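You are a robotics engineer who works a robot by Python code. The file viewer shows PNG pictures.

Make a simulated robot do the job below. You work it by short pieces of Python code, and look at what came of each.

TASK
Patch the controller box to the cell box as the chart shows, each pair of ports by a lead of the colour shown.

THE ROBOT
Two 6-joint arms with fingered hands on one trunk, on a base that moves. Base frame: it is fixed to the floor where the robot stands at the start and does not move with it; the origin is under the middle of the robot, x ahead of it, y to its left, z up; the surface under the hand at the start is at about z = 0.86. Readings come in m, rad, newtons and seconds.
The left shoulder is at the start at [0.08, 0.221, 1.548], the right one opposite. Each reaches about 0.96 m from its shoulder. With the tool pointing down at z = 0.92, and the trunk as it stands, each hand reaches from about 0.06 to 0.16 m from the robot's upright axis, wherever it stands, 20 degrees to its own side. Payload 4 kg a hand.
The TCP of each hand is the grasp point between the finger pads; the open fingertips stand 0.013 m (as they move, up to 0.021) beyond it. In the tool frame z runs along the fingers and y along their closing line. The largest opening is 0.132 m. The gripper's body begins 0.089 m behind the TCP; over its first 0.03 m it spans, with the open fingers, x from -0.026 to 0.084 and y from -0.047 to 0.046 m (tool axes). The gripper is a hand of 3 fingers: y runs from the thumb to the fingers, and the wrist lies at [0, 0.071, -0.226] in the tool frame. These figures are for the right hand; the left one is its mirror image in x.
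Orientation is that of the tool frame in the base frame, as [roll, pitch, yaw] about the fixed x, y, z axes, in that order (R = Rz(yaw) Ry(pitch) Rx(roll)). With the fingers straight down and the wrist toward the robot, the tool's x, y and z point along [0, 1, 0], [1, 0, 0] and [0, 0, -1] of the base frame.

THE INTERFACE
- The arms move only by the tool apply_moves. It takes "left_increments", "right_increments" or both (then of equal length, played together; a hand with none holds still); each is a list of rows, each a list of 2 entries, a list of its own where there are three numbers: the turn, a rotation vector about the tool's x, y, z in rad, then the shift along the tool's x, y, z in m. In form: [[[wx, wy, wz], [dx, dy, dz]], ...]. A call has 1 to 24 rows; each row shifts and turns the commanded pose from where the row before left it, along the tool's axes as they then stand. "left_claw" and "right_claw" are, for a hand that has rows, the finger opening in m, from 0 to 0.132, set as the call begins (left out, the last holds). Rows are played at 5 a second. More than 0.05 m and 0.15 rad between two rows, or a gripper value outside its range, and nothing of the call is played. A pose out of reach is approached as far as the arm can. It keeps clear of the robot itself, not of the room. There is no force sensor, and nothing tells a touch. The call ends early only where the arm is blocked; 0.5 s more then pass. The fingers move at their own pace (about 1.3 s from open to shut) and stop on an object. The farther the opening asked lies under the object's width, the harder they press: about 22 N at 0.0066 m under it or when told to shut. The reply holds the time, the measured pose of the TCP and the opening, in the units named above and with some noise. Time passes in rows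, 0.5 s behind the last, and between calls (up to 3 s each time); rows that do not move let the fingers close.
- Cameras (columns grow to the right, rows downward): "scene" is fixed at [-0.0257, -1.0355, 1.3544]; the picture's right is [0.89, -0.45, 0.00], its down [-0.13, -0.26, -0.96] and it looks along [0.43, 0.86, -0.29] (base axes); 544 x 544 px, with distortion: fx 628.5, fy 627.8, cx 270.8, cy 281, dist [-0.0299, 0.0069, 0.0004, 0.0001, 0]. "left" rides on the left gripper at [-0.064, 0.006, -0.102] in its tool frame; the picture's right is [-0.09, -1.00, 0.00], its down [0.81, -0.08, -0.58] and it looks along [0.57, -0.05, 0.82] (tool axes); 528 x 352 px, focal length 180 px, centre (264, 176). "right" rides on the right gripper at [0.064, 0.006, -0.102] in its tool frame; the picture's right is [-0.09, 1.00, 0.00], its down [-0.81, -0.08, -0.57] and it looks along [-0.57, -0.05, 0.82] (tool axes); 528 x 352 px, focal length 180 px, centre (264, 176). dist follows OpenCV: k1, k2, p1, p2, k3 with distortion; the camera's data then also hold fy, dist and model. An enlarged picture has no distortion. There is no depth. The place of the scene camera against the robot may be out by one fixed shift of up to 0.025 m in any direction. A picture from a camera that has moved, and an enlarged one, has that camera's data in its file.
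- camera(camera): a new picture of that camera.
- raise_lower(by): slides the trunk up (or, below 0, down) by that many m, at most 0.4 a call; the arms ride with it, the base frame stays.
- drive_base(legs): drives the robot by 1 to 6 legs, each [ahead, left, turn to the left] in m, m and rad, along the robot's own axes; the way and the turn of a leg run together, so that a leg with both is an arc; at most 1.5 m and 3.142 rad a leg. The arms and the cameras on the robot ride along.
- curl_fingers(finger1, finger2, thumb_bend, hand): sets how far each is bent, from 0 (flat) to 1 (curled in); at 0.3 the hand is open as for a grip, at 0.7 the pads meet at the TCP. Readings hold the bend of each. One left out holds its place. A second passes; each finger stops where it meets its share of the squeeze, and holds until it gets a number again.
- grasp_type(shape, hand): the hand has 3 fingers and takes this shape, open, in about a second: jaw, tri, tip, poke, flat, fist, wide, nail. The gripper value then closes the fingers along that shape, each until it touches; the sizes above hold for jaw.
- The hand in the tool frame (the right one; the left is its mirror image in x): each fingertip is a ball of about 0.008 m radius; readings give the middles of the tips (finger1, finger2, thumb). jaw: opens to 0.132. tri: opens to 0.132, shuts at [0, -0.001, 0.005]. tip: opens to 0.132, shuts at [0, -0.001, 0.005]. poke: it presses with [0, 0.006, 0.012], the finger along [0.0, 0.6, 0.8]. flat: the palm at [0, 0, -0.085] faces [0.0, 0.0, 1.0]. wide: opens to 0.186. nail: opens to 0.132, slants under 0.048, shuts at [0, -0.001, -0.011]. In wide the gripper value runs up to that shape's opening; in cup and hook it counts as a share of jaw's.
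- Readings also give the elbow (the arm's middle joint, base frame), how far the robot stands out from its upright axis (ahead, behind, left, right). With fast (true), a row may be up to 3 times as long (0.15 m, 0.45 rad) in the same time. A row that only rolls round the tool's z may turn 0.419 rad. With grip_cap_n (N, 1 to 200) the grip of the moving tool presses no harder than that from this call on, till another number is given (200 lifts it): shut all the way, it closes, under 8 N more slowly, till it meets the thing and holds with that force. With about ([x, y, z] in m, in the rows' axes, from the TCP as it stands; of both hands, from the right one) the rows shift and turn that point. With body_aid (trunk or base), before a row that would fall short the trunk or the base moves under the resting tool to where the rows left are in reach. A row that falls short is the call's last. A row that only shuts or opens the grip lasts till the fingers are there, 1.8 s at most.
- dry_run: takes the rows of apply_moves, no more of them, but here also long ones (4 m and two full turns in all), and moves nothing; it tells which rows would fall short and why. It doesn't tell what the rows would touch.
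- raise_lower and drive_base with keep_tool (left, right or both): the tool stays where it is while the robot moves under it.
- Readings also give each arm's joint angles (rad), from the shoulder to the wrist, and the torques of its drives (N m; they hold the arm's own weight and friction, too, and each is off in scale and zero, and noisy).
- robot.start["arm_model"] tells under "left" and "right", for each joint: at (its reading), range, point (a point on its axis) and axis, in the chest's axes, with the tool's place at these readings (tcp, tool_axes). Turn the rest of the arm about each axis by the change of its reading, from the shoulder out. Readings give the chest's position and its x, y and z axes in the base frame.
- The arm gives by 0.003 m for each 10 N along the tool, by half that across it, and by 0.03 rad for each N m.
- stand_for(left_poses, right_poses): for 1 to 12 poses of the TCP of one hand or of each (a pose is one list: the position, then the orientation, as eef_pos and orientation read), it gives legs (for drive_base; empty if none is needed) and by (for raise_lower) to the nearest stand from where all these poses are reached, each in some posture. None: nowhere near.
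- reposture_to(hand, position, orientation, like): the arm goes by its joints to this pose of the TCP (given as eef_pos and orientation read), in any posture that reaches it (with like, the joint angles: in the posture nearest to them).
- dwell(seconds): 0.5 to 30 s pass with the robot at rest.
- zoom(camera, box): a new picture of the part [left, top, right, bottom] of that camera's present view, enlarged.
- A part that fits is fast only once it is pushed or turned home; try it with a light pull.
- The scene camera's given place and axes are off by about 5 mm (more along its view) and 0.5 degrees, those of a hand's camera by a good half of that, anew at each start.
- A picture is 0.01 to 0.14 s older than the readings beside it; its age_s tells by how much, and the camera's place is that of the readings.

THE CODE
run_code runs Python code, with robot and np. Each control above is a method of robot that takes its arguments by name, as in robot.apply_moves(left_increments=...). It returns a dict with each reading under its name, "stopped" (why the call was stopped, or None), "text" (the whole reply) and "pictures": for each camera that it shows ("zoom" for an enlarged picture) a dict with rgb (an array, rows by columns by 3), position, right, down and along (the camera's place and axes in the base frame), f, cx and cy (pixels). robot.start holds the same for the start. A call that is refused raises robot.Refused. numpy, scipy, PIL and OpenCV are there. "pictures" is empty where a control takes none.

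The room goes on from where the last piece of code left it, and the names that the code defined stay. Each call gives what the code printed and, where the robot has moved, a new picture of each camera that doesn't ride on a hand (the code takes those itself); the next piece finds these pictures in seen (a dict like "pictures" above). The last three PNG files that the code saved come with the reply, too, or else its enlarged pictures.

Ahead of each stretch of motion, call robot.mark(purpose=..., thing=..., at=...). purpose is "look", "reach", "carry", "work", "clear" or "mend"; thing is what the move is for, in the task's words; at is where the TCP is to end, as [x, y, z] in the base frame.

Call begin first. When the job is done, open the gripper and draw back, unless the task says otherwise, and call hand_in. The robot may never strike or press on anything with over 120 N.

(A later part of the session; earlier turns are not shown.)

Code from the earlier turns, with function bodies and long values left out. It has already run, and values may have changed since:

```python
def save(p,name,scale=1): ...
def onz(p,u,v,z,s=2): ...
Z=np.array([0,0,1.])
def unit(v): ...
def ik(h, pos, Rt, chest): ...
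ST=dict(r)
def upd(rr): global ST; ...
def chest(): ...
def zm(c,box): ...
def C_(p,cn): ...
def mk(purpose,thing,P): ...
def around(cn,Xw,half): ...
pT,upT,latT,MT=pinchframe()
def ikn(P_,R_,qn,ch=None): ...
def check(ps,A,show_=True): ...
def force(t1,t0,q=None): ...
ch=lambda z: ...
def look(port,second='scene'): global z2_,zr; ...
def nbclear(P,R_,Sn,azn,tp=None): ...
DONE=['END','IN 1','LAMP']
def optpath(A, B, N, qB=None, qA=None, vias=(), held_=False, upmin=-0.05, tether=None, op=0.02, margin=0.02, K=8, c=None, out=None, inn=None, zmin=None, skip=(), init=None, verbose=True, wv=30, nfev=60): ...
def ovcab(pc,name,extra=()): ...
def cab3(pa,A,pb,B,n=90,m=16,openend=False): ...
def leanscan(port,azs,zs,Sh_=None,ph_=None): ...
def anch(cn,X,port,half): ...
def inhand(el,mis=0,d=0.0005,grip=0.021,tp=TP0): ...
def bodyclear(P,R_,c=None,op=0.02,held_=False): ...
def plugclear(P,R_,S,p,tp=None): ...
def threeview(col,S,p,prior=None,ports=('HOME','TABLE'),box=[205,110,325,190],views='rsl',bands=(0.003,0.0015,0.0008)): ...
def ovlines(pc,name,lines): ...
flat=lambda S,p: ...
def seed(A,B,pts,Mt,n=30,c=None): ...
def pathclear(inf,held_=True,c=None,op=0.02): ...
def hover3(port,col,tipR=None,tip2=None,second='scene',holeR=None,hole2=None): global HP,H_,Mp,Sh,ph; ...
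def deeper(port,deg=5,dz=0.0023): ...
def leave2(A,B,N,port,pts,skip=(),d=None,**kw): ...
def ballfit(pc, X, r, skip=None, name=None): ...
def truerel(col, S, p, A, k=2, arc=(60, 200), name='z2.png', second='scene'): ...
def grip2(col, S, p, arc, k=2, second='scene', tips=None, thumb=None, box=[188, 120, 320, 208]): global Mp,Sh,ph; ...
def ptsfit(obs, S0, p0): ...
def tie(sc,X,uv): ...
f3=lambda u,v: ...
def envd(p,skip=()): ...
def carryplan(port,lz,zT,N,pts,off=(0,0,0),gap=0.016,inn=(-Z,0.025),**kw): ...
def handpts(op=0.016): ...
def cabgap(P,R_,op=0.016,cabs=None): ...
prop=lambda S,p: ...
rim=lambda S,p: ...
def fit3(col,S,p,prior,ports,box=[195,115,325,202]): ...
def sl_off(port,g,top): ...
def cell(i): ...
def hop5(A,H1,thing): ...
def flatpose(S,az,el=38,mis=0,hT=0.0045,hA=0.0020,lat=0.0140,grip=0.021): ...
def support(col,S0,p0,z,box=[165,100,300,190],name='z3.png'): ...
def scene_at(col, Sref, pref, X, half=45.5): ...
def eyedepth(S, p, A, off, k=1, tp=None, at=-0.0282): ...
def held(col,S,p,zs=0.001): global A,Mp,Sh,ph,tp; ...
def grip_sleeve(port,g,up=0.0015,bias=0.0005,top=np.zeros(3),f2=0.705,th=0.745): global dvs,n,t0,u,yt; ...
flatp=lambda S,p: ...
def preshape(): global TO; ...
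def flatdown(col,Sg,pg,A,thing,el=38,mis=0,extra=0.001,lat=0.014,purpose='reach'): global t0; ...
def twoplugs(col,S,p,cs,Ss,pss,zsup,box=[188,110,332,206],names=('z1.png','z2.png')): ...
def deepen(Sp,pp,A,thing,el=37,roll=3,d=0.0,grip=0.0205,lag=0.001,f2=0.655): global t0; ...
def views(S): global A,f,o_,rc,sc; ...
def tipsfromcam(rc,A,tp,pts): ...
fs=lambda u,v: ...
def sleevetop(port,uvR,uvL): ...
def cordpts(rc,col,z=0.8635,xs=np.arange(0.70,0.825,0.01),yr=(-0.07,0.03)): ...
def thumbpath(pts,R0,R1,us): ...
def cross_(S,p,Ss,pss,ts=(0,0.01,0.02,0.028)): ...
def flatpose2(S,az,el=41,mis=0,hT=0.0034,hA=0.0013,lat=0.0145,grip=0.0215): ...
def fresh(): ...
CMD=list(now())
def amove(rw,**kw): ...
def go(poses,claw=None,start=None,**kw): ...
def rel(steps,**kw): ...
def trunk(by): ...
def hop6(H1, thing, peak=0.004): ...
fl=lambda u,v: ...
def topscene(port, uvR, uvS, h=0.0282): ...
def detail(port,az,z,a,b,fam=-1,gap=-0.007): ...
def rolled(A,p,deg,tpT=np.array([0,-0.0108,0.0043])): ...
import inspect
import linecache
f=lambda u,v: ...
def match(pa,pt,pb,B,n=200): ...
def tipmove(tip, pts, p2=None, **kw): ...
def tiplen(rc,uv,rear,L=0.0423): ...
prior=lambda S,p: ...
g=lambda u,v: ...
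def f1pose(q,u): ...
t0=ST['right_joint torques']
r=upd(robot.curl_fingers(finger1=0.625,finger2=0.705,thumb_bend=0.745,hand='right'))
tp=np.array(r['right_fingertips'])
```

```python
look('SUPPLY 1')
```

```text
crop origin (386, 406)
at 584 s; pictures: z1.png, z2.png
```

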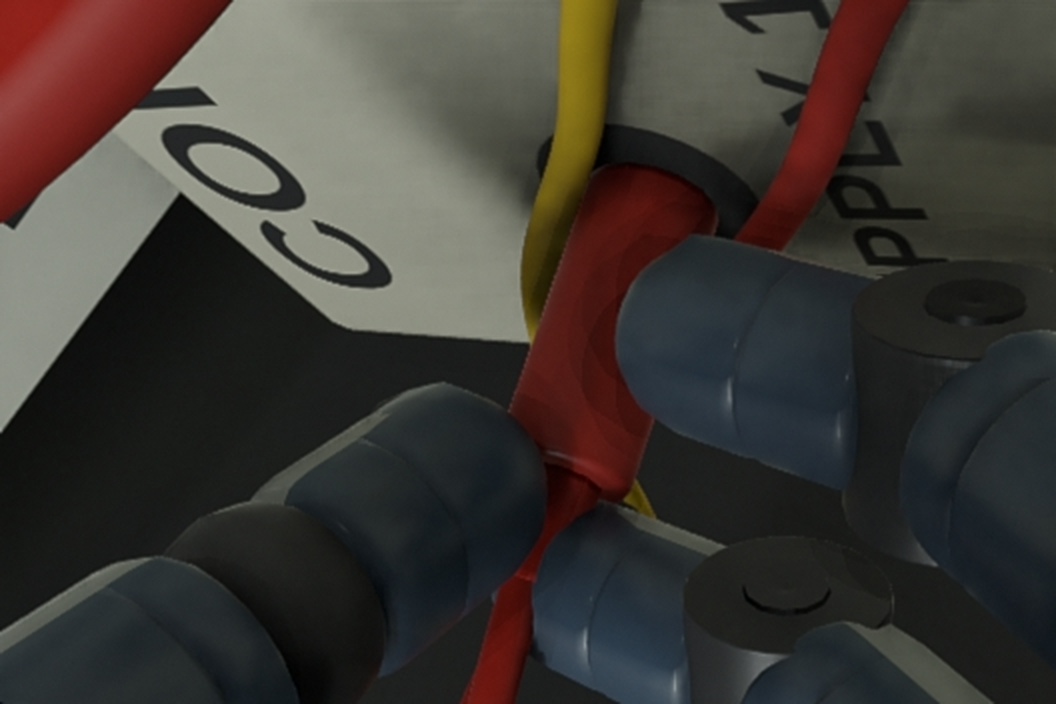

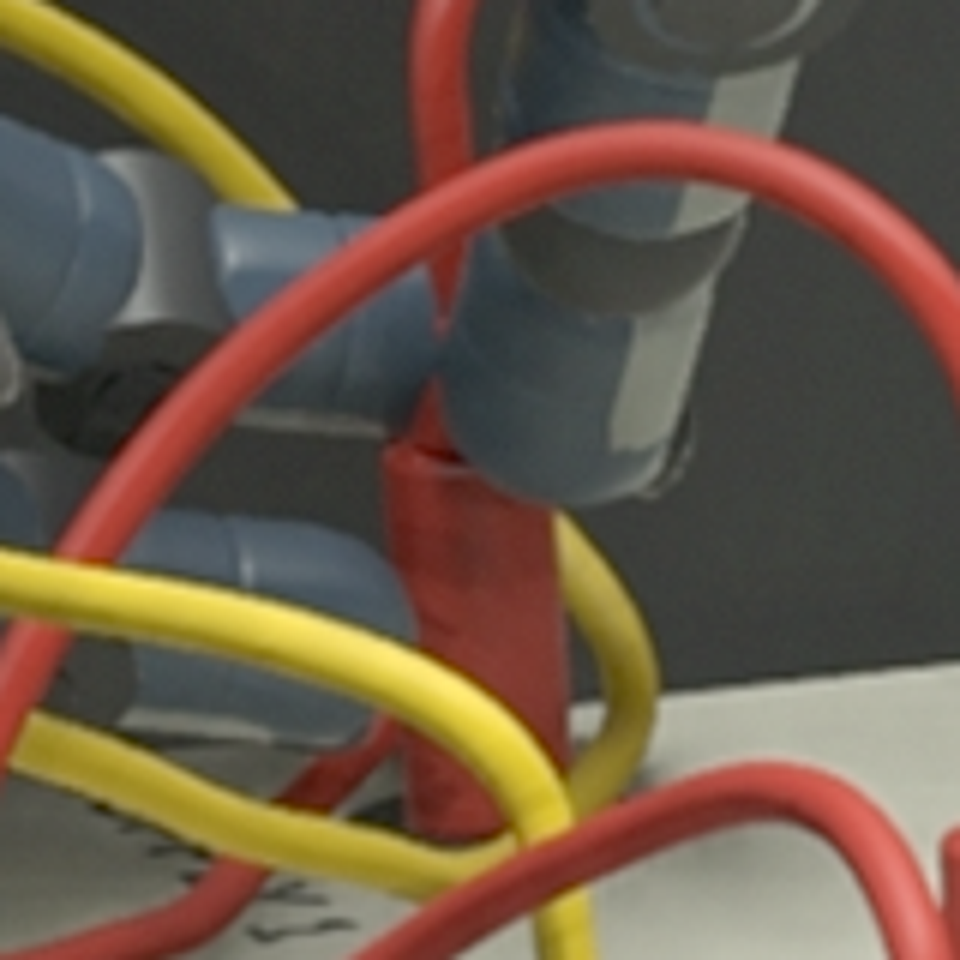

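```python
DONE.append('SUPPLY 1') if isinstance(DONE,list) else DONE.add('SUPPLY 1');print(DONE)
ks=[k for k in linecache.cache if k.startswith('code')]
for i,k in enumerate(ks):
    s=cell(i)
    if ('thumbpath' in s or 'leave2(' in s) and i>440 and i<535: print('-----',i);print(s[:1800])
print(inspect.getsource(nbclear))
```

```text
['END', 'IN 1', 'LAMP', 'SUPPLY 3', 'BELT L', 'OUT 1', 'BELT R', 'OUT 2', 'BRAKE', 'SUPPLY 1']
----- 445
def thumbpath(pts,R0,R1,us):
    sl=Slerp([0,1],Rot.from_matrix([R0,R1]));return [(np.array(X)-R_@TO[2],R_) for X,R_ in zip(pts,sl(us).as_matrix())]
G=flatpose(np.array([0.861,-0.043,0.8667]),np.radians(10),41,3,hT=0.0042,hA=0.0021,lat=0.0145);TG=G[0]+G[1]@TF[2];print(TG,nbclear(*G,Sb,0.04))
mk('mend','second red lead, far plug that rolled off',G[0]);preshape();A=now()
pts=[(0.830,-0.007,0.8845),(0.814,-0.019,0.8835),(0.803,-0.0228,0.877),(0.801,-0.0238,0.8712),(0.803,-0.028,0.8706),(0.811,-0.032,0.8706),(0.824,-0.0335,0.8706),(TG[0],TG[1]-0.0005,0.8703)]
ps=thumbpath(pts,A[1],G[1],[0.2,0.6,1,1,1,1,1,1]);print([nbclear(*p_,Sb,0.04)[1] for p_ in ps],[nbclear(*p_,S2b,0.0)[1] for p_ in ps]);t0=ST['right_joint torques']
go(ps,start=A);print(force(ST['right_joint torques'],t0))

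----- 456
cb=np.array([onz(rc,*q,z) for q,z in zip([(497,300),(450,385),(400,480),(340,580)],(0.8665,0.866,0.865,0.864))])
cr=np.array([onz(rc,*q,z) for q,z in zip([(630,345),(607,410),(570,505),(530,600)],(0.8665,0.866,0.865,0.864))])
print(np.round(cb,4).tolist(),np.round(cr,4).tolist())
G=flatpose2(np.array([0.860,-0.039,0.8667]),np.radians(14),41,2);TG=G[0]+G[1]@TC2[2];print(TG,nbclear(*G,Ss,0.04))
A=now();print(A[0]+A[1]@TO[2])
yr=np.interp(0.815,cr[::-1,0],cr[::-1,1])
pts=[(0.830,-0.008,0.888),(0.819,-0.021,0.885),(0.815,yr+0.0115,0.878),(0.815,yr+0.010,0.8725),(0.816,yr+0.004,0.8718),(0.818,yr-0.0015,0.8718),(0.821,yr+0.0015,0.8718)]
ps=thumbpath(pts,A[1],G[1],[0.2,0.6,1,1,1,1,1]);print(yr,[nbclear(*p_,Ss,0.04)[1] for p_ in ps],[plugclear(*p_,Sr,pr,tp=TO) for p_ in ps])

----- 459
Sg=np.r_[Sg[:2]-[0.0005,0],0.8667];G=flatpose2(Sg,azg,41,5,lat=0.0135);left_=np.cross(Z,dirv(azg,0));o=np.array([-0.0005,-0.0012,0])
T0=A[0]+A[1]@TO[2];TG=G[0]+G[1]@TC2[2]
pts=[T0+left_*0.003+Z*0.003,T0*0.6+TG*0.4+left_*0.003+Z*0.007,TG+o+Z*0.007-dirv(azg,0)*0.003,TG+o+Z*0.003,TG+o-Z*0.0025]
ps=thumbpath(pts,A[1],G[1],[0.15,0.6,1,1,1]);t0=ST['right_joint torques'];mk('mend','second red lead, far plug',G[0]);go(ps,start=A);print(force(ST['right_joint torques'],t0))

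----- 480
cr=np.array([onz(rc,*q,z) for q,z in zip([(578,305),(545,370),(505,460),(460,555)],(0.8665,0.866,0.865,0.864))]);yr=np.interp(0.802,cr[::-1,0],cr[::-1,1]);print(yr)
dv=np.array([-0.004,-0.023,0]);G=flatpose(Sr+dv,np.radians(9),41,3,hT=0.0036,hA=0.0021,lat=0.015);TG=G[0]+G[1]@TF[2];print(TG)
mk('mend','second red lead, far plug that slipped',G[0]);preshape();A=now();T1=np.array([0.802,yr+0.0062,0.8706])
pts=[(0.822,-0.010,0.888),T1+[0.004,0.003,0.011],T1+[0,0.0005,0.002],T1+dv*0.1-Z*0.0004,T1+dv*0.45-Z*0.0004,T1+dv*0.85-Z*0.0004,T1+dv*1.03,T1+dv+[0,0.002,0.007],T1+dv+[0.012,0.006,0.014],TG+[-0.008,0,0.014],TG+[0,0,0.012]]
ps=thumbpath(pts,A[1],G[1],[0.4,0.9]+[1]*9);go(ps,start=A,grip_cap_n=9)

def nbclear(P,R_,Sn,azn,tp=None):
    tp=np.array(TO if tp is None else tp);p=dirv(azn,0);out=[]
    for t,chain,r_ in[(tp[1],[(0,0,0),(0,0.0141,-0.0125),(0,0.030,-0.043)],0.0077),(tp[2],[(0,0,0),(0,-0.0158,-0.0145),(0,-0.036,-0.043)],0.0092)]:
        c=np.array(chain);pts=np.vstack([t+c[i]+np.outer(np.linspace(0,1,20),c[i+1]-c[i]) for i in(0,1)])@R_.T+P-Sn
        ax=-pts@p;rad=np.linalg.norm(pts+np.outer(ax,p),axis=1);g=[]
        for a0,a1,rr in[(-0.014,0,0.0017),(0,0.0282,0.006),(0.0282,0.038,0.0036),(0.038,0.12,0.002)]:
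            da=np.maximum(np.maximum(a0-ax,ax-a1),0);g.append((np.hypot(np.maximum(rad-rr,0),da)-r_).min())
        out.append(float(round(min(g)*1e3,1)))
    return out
at 584 s; pictures: none, as the robot has not moved
```

```python
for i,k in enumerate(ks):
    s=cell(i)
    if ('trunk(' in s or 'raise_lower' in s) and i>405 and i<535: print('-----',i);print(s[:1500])
scf=C_(around('scene',np.array([0.845,0.03,0.867]),45.5),'scene');save(scf,'z1.png',2)
scn=C_(around('scene',np.array([0.36,0.02,0.867]),45.5),'scene');save(scn,'z2.png',2)
```

```text
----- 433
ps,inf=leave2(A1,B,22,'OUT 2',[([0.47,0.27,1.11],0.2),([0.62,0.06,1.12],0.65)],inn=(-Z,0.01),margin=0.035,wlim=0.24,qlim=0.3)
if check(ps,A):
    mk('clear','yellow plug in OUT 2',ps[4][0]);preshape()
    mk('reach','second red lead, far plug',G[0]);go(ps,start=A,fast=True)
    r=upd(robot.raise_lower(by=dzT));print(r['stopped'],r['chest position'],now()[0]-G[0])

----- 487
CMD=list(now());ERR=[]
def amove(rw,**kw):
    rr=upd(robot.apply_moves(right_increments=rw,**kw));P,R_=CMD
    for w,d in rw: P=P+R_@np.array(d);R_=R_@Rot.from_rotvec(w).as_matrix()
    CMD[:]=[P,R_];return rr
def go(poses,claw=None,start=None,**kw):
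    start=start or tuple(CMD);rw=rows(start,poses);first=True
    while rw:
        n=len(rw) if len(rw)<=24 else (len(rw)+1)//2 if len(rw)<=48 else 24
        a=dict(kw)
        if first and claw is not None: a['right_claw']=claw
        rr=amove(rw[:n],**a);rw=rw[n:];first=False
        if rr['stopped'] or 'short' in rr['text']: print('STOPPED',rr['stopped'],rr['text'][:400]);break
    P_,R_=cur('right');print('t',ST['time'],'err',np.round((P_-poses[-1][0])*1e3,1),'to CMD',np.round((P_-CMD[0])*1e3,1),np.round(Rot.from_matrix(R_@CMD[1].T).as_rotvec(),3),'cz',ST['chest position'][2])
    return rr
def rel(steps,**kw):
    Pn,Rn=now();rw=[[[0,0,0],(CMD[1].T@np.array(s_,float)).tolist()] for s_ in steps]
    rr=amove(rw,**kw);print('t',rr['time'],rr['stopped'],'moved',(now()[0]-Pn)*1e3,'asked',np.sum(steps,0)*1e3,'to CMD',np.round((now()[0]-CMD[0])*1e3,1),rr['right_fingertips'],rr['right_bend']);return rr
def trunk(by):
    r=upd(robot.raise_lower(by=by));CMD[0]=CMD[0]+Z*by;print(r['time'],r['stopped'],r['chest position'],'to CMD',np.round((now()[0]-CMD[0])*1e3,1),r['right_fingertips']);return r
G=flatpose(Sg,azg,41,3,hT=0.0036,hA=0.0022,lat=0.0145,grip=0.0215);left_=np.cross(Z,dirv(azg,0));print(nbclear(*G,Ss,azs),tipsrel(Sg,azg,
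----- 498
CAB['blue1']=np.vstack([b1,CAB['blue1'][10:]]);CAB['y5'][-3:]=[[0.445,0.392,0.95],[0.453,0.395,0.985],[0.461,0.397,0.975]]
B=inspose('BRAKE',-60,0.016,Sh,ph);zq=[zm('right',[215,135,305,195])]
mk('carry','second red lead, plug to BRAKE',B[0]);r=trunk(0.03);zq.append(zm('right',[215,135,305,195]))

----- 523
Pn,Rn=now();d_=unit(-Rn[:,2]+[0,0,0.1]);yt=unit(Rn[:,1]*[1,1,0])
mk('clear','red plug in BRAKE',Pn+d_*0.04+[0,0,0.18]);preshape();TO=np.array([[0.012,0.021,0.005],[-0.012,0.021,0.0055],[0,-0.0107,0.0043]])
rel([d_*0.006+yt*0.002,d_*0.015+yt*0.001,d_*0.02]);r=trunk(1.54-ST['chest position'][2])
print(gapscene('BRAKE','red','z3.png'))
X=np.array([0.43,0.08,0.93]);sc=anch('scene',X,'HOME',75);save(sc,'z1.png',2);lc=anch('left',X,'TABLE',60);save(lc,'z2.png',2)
at 584 s; pictures: z1.png, z2.png
```

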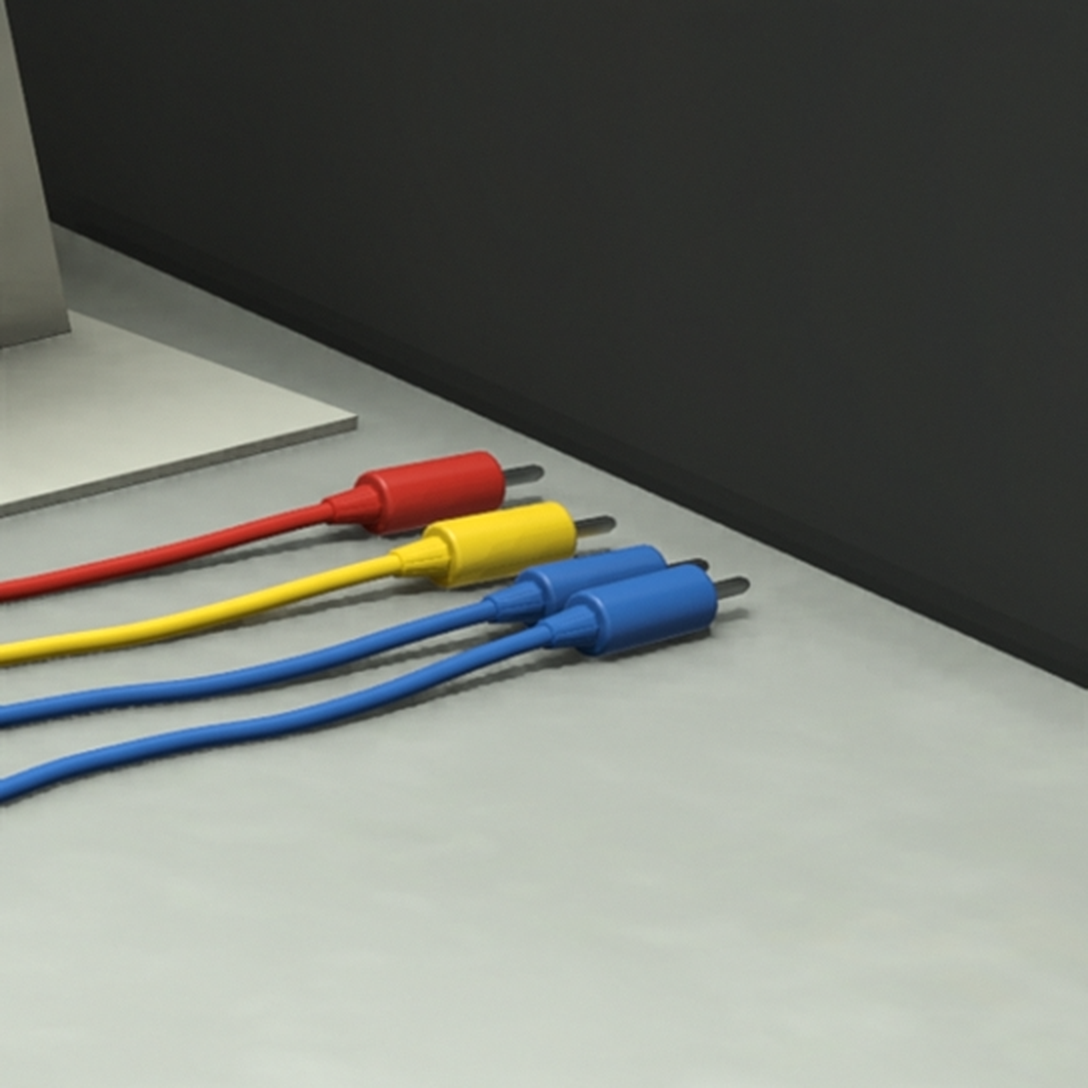

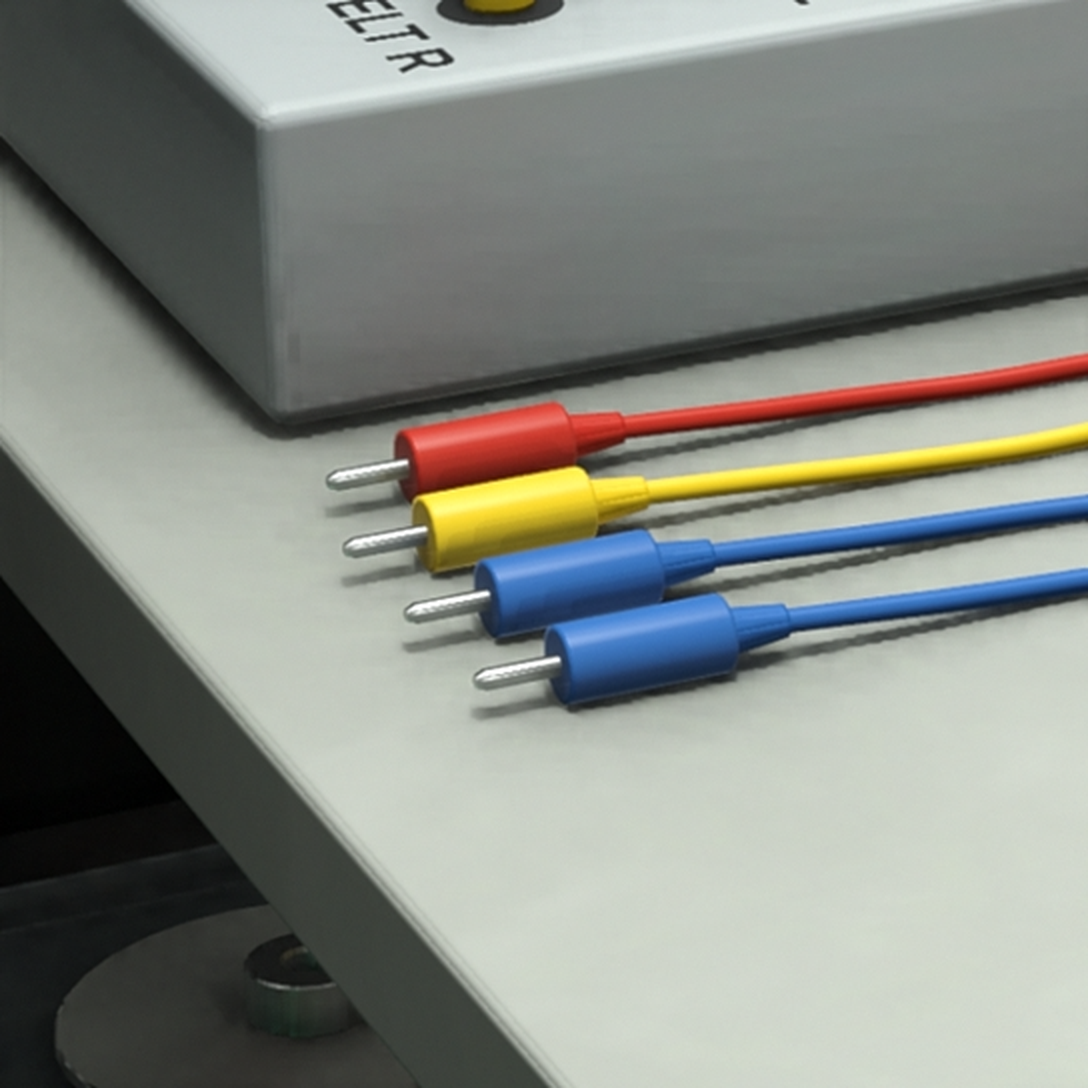

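```python
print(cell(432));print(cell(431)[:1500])
zc=0.8625
for nm,pts,zs in[('b3',[(540,635),(430,670),(320,715),(200,740),(100,762),(0,792)],(0.8662,0.865,0.8635,zc,zc,zc)),('b2',[(485,610),(390,640),(290,675),(170,693),(80,700),(0,716)],(0.8662,0.865,0.8635,zc,zc,zc)),('y1',[(392,562),(290,590),(180,622),(80,642),(0,655)],(0.8662,0.865,0.8635,zc,zc)),('r0',[(325,513),(220,540),(110,572),(0,592)],(0.8662,0.865,0.8635,zc))]:
    print(nm,np.round([onz(scf,*q,z) for q,z in zip(pts,zs)],4)[:,:2].tolist())
print(np.round([onz(scf,*q,0.8667) for q in[(750,583),(710,565),(615,522),(544,471)]],4))
```

```text
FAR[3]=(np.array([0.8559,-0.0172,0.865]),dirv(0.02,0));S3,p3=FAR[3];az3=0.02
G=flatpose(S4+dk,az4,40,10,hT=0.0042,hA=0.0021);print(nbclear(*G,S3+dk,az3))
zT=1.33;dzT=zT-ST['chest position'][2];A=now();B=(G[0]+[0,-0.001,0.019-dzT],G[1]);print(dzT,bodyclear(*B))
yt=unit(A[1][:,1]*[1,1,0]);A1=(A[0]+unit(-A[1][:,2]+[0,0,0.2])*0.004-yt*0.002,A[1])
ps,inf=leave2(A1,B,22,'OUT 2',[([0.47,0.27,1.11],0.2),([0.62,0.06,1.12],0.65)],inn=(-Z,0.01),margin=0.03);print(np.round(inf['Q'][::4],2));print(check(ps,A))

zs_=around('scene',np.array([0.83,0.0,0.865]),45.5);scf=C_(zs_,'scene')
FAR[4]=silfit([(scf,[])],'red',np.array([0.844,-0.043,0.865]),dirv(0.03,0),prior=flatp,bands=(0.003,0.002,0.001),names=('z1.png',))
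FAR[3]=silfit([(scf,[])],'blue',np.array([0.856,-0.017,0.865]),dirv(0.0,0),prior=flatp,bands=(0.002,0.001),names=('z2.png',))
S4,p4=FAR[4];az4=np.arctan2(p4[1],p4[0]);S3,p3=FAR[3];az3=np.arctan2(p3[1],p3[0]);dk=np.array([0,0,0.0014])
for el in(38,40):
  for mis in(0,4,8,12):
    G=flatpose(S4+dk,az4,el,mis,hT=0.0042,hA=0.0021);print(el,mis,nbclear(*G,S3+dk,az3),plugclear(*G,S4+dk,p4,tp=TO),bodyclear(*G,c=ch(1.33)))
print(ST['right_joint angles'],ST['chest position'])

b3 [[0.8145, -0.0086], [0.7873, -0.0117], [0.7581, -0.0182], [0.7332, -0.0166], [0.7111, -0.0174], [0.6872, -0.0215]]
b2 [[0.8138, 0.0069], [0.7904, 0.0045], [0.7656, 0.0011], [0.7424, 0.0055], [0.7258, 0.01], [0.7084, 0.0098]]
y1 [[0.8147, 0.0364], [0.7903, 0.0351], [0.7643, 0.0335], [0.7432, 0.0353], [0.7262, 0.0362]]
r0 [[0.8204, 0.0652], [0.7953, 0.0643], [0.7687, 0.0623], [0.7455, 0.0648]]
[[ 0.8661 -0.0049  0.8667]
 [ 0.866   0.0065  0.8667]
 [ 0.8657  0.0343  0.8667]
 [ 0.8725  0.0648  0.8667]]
at 584 s; pictures: none, as the robot has not moved
```

```python
TO=np.array([[0.012,0.021,0.005],[-0.012,0.021,0.0055],[0,-0.0107,0.0043]])
G=flatpose(np.array([0.856,-0.035,0.8667]),np.radians(10),41,3,hT=0.0036,hA=0.0022,lat=0.0145,grip=0.0215);RG=G[1]
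T1=np.array([0.782,-0.004,0.8706]);zT=1.33;dzT=zT-ST['chest position'][2]
B=(T1+[0,0,0.022-dzT]-RG@TO[2],RG);print(dzT,bodyclear(*B),bodyclear(B[0]+Z*dzT,RG,c=ch(zT)))
A=tuple(CMD);A1=(A[0]+unit(-A[1][:,2]+[0,0,0.2])*0.004,A[1])
ps,inf=leave2(A1,B,22,'SUPPLY 1',[([0.52,0.33,1.10],0.2),([0.64,0.08,1.14],0.65)],inn=(-Z,0.01),margin=0.035,wlim=0.24,qlim=0.3);print(np.round(inf['Q'][::4],2));ok=check(ps,A)
```

```text
-0.20999999999999996 ([0.13, 0.58, 0.0, 1.18, 0.78, -1.58, 0.52], 0.43, {}) ([0.12, 0.59, 0.0, 1.17, 0.78, -1.57, 0.52], 0.44, {'table': 22})
{'cost': 1.71, 'pen': {'len': 0.13, 'rot': 0.3, 'q': 0.11, 'acc': 0.18, 'qacc': 0.25, 'clear': 0.35, 'out': 0.38}, 'clear': {'plugs': 0.014, 'cables': 0.012}, 'wmax': 0.2, 'vmax': 0.03}
[[0.538, 0.448, 0.972], [0.544, 0.418, 1.018], [0.565, 0.38, 1.05], [0.59, 0.338, 1.07], [0.62, 0.292, 1.08], [0.652, 0.245, 1.085], [0.684, 0.196, 1.087], [0.714, 0.146, 1.088], [0.742, 0.094, 1.09], [0.761, 0.049, 1.092], [0.78, -0.002, 1.097]]
ctrl [17, 26, 48, 73, 92, 99, 99, 99, 99, 99, 99, 99, 99, 99, 99, 99, 99, 99, 99, 99, 99, 99, 99]
plugs [1, -5, -1, 26, 48, 57, 62, 72, 85, 94, 99, 99, 99, 99, 99, 99, 99, 99, 99, 99, 99, 99, 99]
cables [1, 1, 13, 38, 43, 48, 60, 75, 91, 99, 99, 99, 99, 99, 99, 99, 99, 99, 99, 99, 99, 99, 99]
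[[-1.02  0.42  0.    0.89 -1.42 -0.98 -0.75]
 [-0.93  0.26  0.    1.37 -1.04 -1.11 -0.97]
 [-0.7   0.23  0.    1.6  -0.6  -1.31 -0.78]
 [-0.43  0.28  0.    1.6  -0.15 -1.5  -0.4 ]
 [-0.17  0.4   0.    1.46  0.29 -1.6   0.03]
 [ 0.05  0.54  0.    1.26  0.66 -1.6   0.41]]
right 23 rows; far: [] min margin 0.39 max step 0.16 end q [ 0.13  0.58  0.    1.18  0.78 -1.58  0.52]
right clear {'table': (0.076, 0, 0), 'back': (0.093, 22, 0), 'left': (0.041, 0, 1), 'cell': (0.081, 0, 8), 'ctrl': (0.016, 0, 0), 'chart': (0.04, 18, 0)}
every row is in reach
at 584 s; pictures: scene
```

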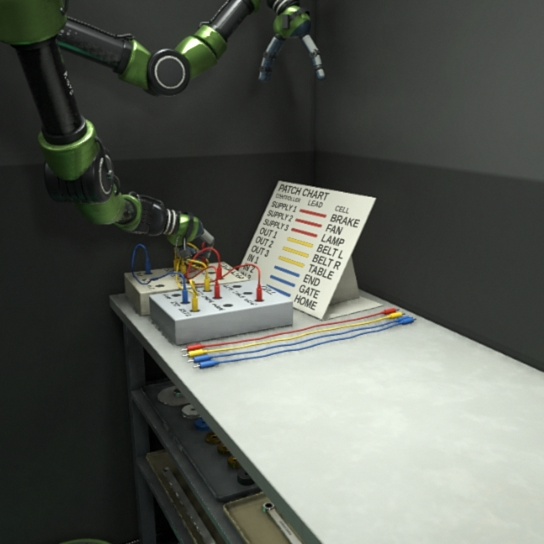

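```python
d=np.array([-0.009,-0.016,0.024]);A2=(A[0]+d,A[1]);pre=[(A[0]+d*0.1,A[1]),(A[0]+d*0.45,A[1]),A2]
Q0=seed(A2,B,[([0.53,0.38,1.05],0.1),([0.56,0.30,1.10],0.3),([0.66,0.08,1.13],0.7)],MT)
ps,inf=optpath(A2,B,20,out=(unit([-0.1,-0.6,0.8]),0.02),op=0.024,skip=('SUPPLY 1',),init=Q0,inn=(-Z,0.01),margin=0.04,wlim=0.24,qlim=0.3)
print(np.round([p+R_@MT for p,R_ in ps][::2],3).tolist());pathclear(inf,False);ps=pre+ps
if check(ps,A):
    mk('clear','red plug in SUPPLY 1',A2[0]);preshape();TO=np.array([[0.012,0.021,0.005],[-0.012,0.021,0.0055],[0,-0.0107,0.0043]])
    mk('reach','next lead, far plug',B[0]+Z*dzT);go(ps,fast=True,grip_cap_n=15);trunk(dzT)
```

```text
{'cost': 2010.75, 'pen': {'len': 0.34, 'rot': 1.08, 'q': 1.52, 'acc': 9.09, 'qacc': 37.14, 'lim': 0.1, 'step': 9.4, 'wstep': 1243.09, 'qstep': 708.92, 'out': 0.04}, 'clear': {'chart': 0.039, 'cables': 0.038}, 'wmax': 0.973, 'vmax': 0.069}
[[0.541, 0.428, 1.005], [0.562, 0.369, 1.066], [0.588, 0.297, 1.103], [0.615, 0.218, 1.141], [0.654, 0.149, 1.184], [0.701, 0.105, 1.21], [0.709, 0.14, 1.215], [0.744, 0.167, 1.144], [0.779, 0.102, 1.163], [0.835, -0.003, 1.147]]
plugs [-2, 8, 49, 57, 79, 99, 99, 99, 99, 99, 99, 99, 99, 99, 99, 99, 99, 99, 99, 99, 99]
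cables [11, 23, 38, 55, 83, 99, 99, 99, 99, 99, 99, 99, 99, 99, 99, 99, 99, 99, 99, 99, 99]
right 23 rows; far: [] min margin 0.10 max step 1.42 end q [ 0.13  0.58  0.    1.18  0.78 -1.58  0.52]
right clear {'table': (0.075, 0, 0), 'back': (0.061, 21, 1), 'left': (0.042, 0, 1), 'cell': (0.079, 0, 8), 'ctrl': (0.015, 0, 0), 'chart': (0.039, 18, 2)}
every row is in reach
[[0.0117, 0.0217, 0.0051], [-0.0125, 0.021, 0.0058], [0.0002, -0.0097, 0.0036]]
Traceback (most recent call last):
  File "code601", line 7, in <module>
    mk('reach','next lead, far plug',B[0]+Z*dzT);go(ps,fast=True,grip_cap_n=15);trunk(dzT)
                                                 ~~^^^^^^^^^^^^^^^^^^^^^^^^^^^^
  File "code487", line 12, in go
    rr=amove(rw[:n],**a);rw=rw[n:];first=False
  File "code487", line 3, in amove
    rr=upd(robot.apply_moves(right_increments=rw,**kw));P,R_=CMD
           ~~~~~~~~~~~~~~~~~^^^^^^^^^^^^^^^^^^^^^^^^^^
Refused: row 20 steps farther than a row can; nothing moved
at 585 s; pictures: scene
```

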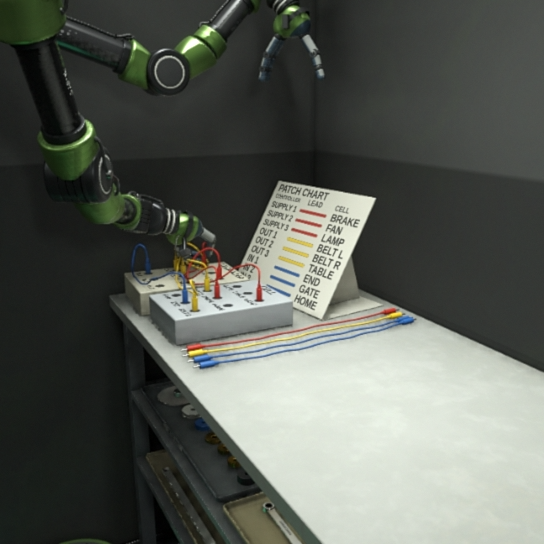

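```python
z_=zm('right',[150,60,380,213]);rc=C_(z_,'right');save(z_,'z3.png',2)
X=np.array([0.46,0.32,0.95]);sc=anch('scene',X,'GATE',60);ovcab(sc,'z1.png');lc=anch('left',X,'GATE',75);ovcab(lc,'z2.png')
```

```text
scene ring 1.0
left ring 1.0
at 585 s; pictures: z3.png, z1.png, z2.png
```

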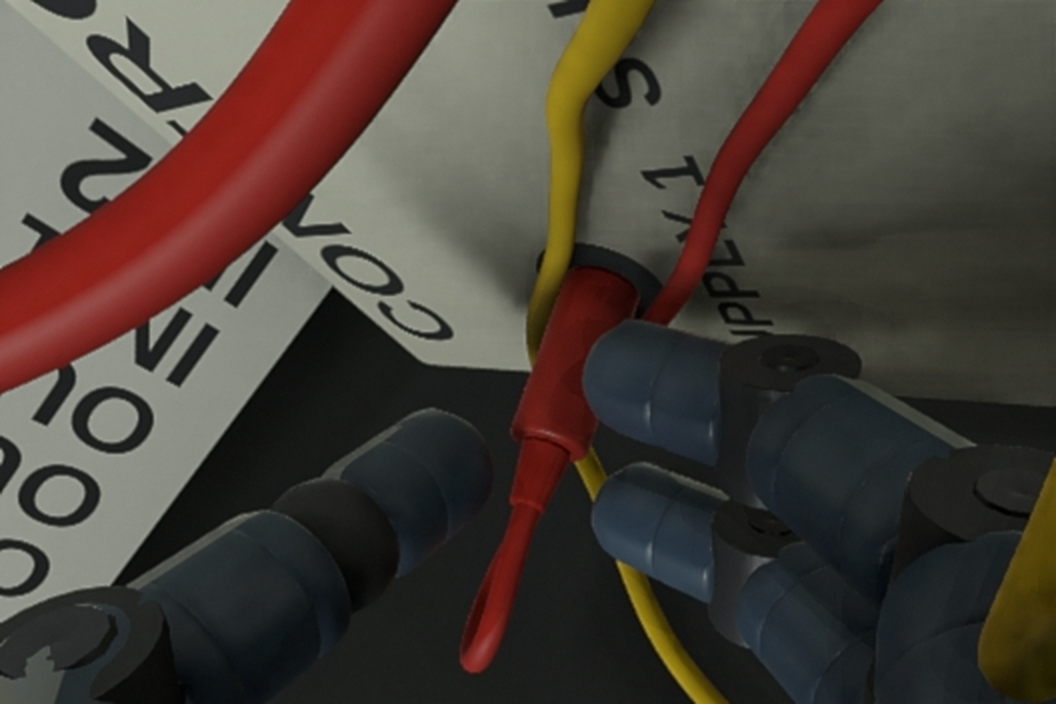

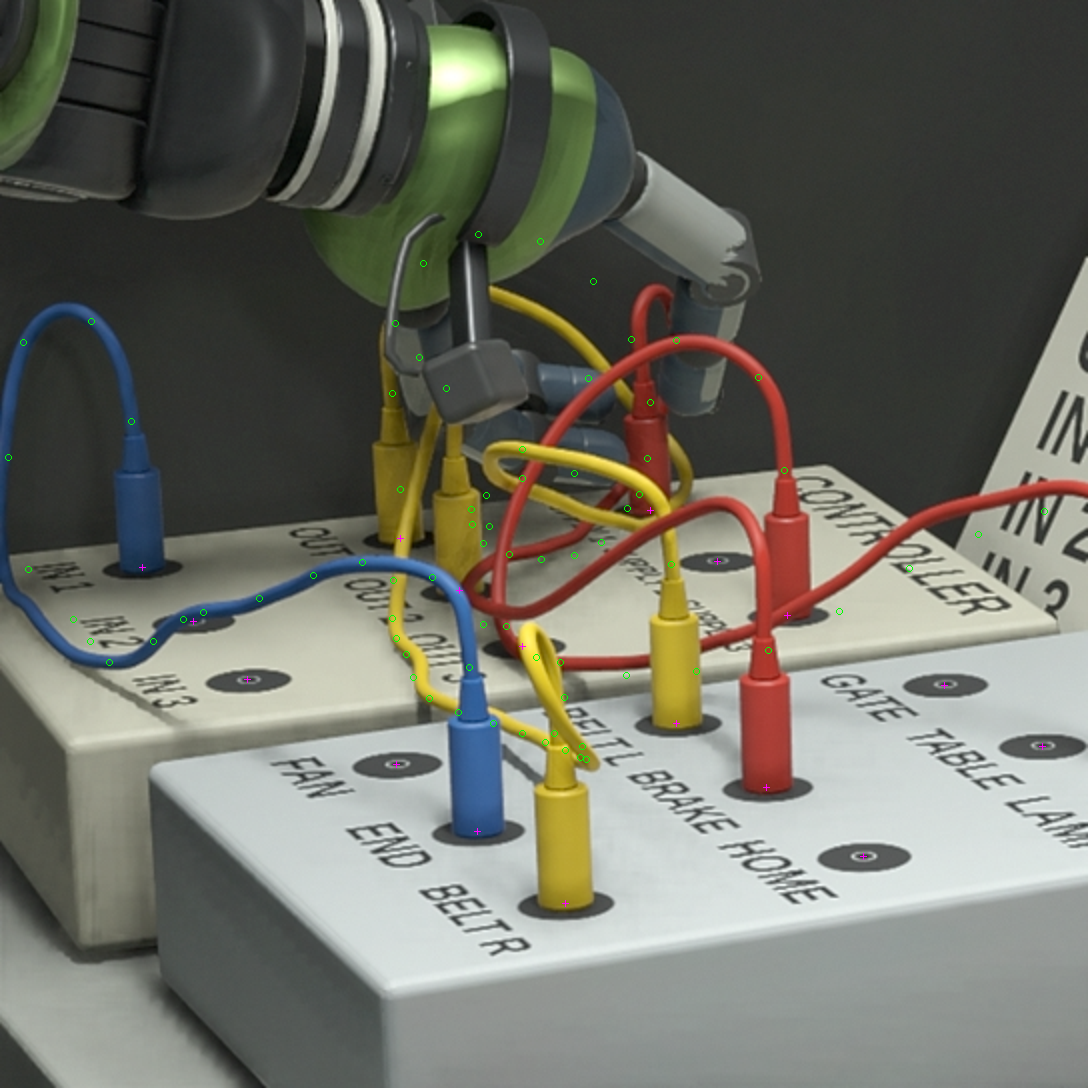

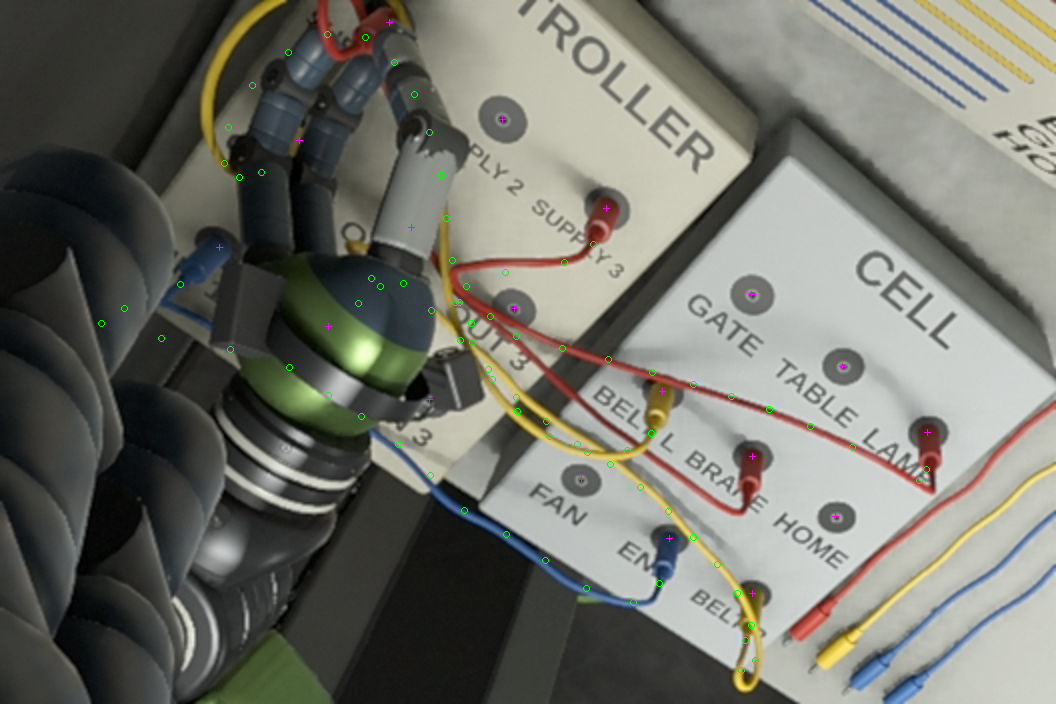

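```python
def qfam(B,c=None,fam=None,near=None):
    s=[x for x in ik('right',*B,c or chest()) if x[0][5]<0 and (fam is None or x[0][6]*fam>0)]
    if near is not None: s.sort(key=lambda x:np.abs(x[0]-near).sum())
    return s[0][0]
def okpath(ps,inf,A,cmax=6):
    good=inf['cost']<cmax and check(ps,A)
    if not good: print('NOT RUN')
    return good
qB=qfam(B);print(qB)
qA=ikn(*A2,np.array(ST['right_joint angles']),chest());Q0=qA+np.outer(np.linspace(0,1,20),qB-qA)
ps,inf=optpath(A2,B,20,qB=qB,out=(unit([-0.1,-0.6,0.8]),0.02),op=0.024,skip=('SUPPLY 1',),init=Q0,inn=(-Z,0.01),margin=0.04,wlim=0.24,qlim=0.3)
print(np.round([p+R_@MT for p,R_ in ps][::2],3).tolist());pathclear(inf,False);ps=pre+ps;ok=okpath(ps,inf,A)
```

```text
[ 0.1256  0.5832  0.      1.1769  0.7764 -1.5753  0.5166]
{'cost': 0.8, 'pen': {'len': 0.13, 'rot': 0.32, 'q': 0.09, 'acc': 0.11, 'qacc': 0.11, 'out': 0.03}, 'clear': {'chart': 0.04, 'plugs': 0.018, 'cables': 0.023}, 'wmax': 0.206, 'vmax': 0.035}
[[0.533, 0.434, 0.992], [0.544, 0.411, 1.016], [0.568, 0.377, 1.031], [0.598, 0.332, 1.043], [0.632, 0.28, 1.053], [0.666, 0.223, 1.061], [0.698, 0.165, 1.07], [0.73, 0.104, 1.079], [0.755, 0.051, 1.087], [0.778, -0.001, 1.096]]
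plugs [-2, 1, 12, 27, 39, 46, 50, 59, 76, 90, 99, 98, 99, 99, 99, 99, 99, 99, 99, 99, 99]
cables [11, 14, 25, 38, 41, 43, 51, 64, 81, 89, 88, 93, 99, 99, 99, 99, 99, 99, 99, 99, 99]
right 23 rows; far: [] min margin 0.32 max step 0.13 end q [ 0.13  0.58  0.    1.18  0.78 -1.58  0.52]
right clear {'table': (0.075, 0, 0), 'back': (0.093, 22, 0), 'left': (0.042, 0, 1), 'cell': (0.079, 0, 8), 'ctrl': (0.015, 0, 0), 'chart': (0.04, 18, 0)}
every row is in reach
at 585 s; pictures: scene
```

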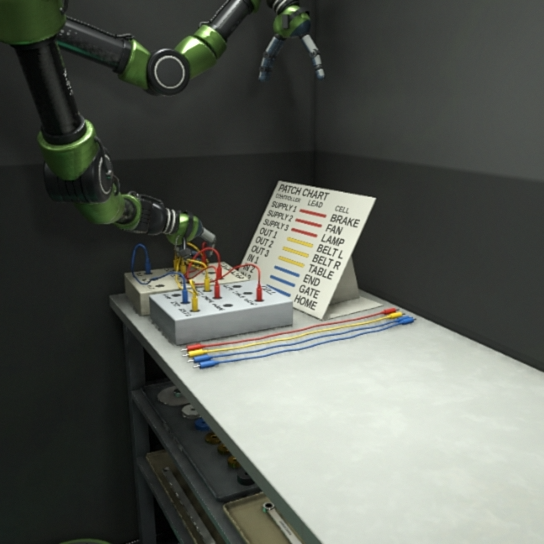

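```python
if ok:
    mk('reach','next lead, far plug',B[0]+Z*dzT);go(ps,fast=True,grip_cap_n=15);trunk(dzT)
```

```text
t 590.4 err [ 0.3 -3.   0.3] to CMD [ 0.3 -3.   0.3] [-0.002 -0.003  0.003] cz 1.5399
593.7 None [0.0042, 0.1692, 1.3329] to CMD [ 0.2 -3.   1. ] [[0.0117, 0.0217, 0.0051], [-0.0125, 0.021, 0.0058], [0.0002, -0.0097, 0.0036]]
at 594 s; pictures: scene, 2540_zoom.png
```

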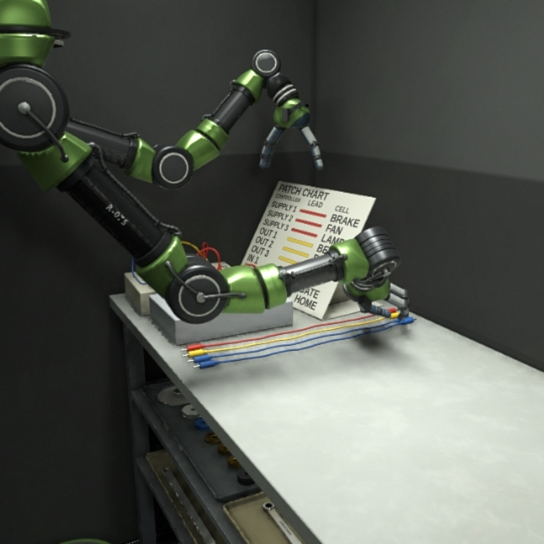

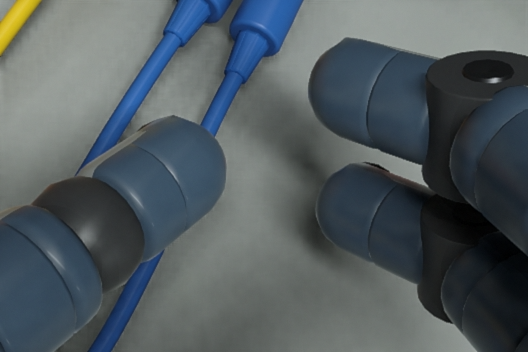

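```python
z_=zm('right',[150,60,380,213]);rc=C_(z_,'right');save(z_,'z3.png',2)
X=np.array([0.47,0.35,0.95]);sc=anch('scene',X,'GATE',56);save(sc,'z1.png',2);lc=anch('left',X,'GATE',66);save(lc,'z2.png',2)
```

```text
scene ring 0.06
left ring 1.0
at 594 s; pictures: z3.png, z1.png, z2.png
```

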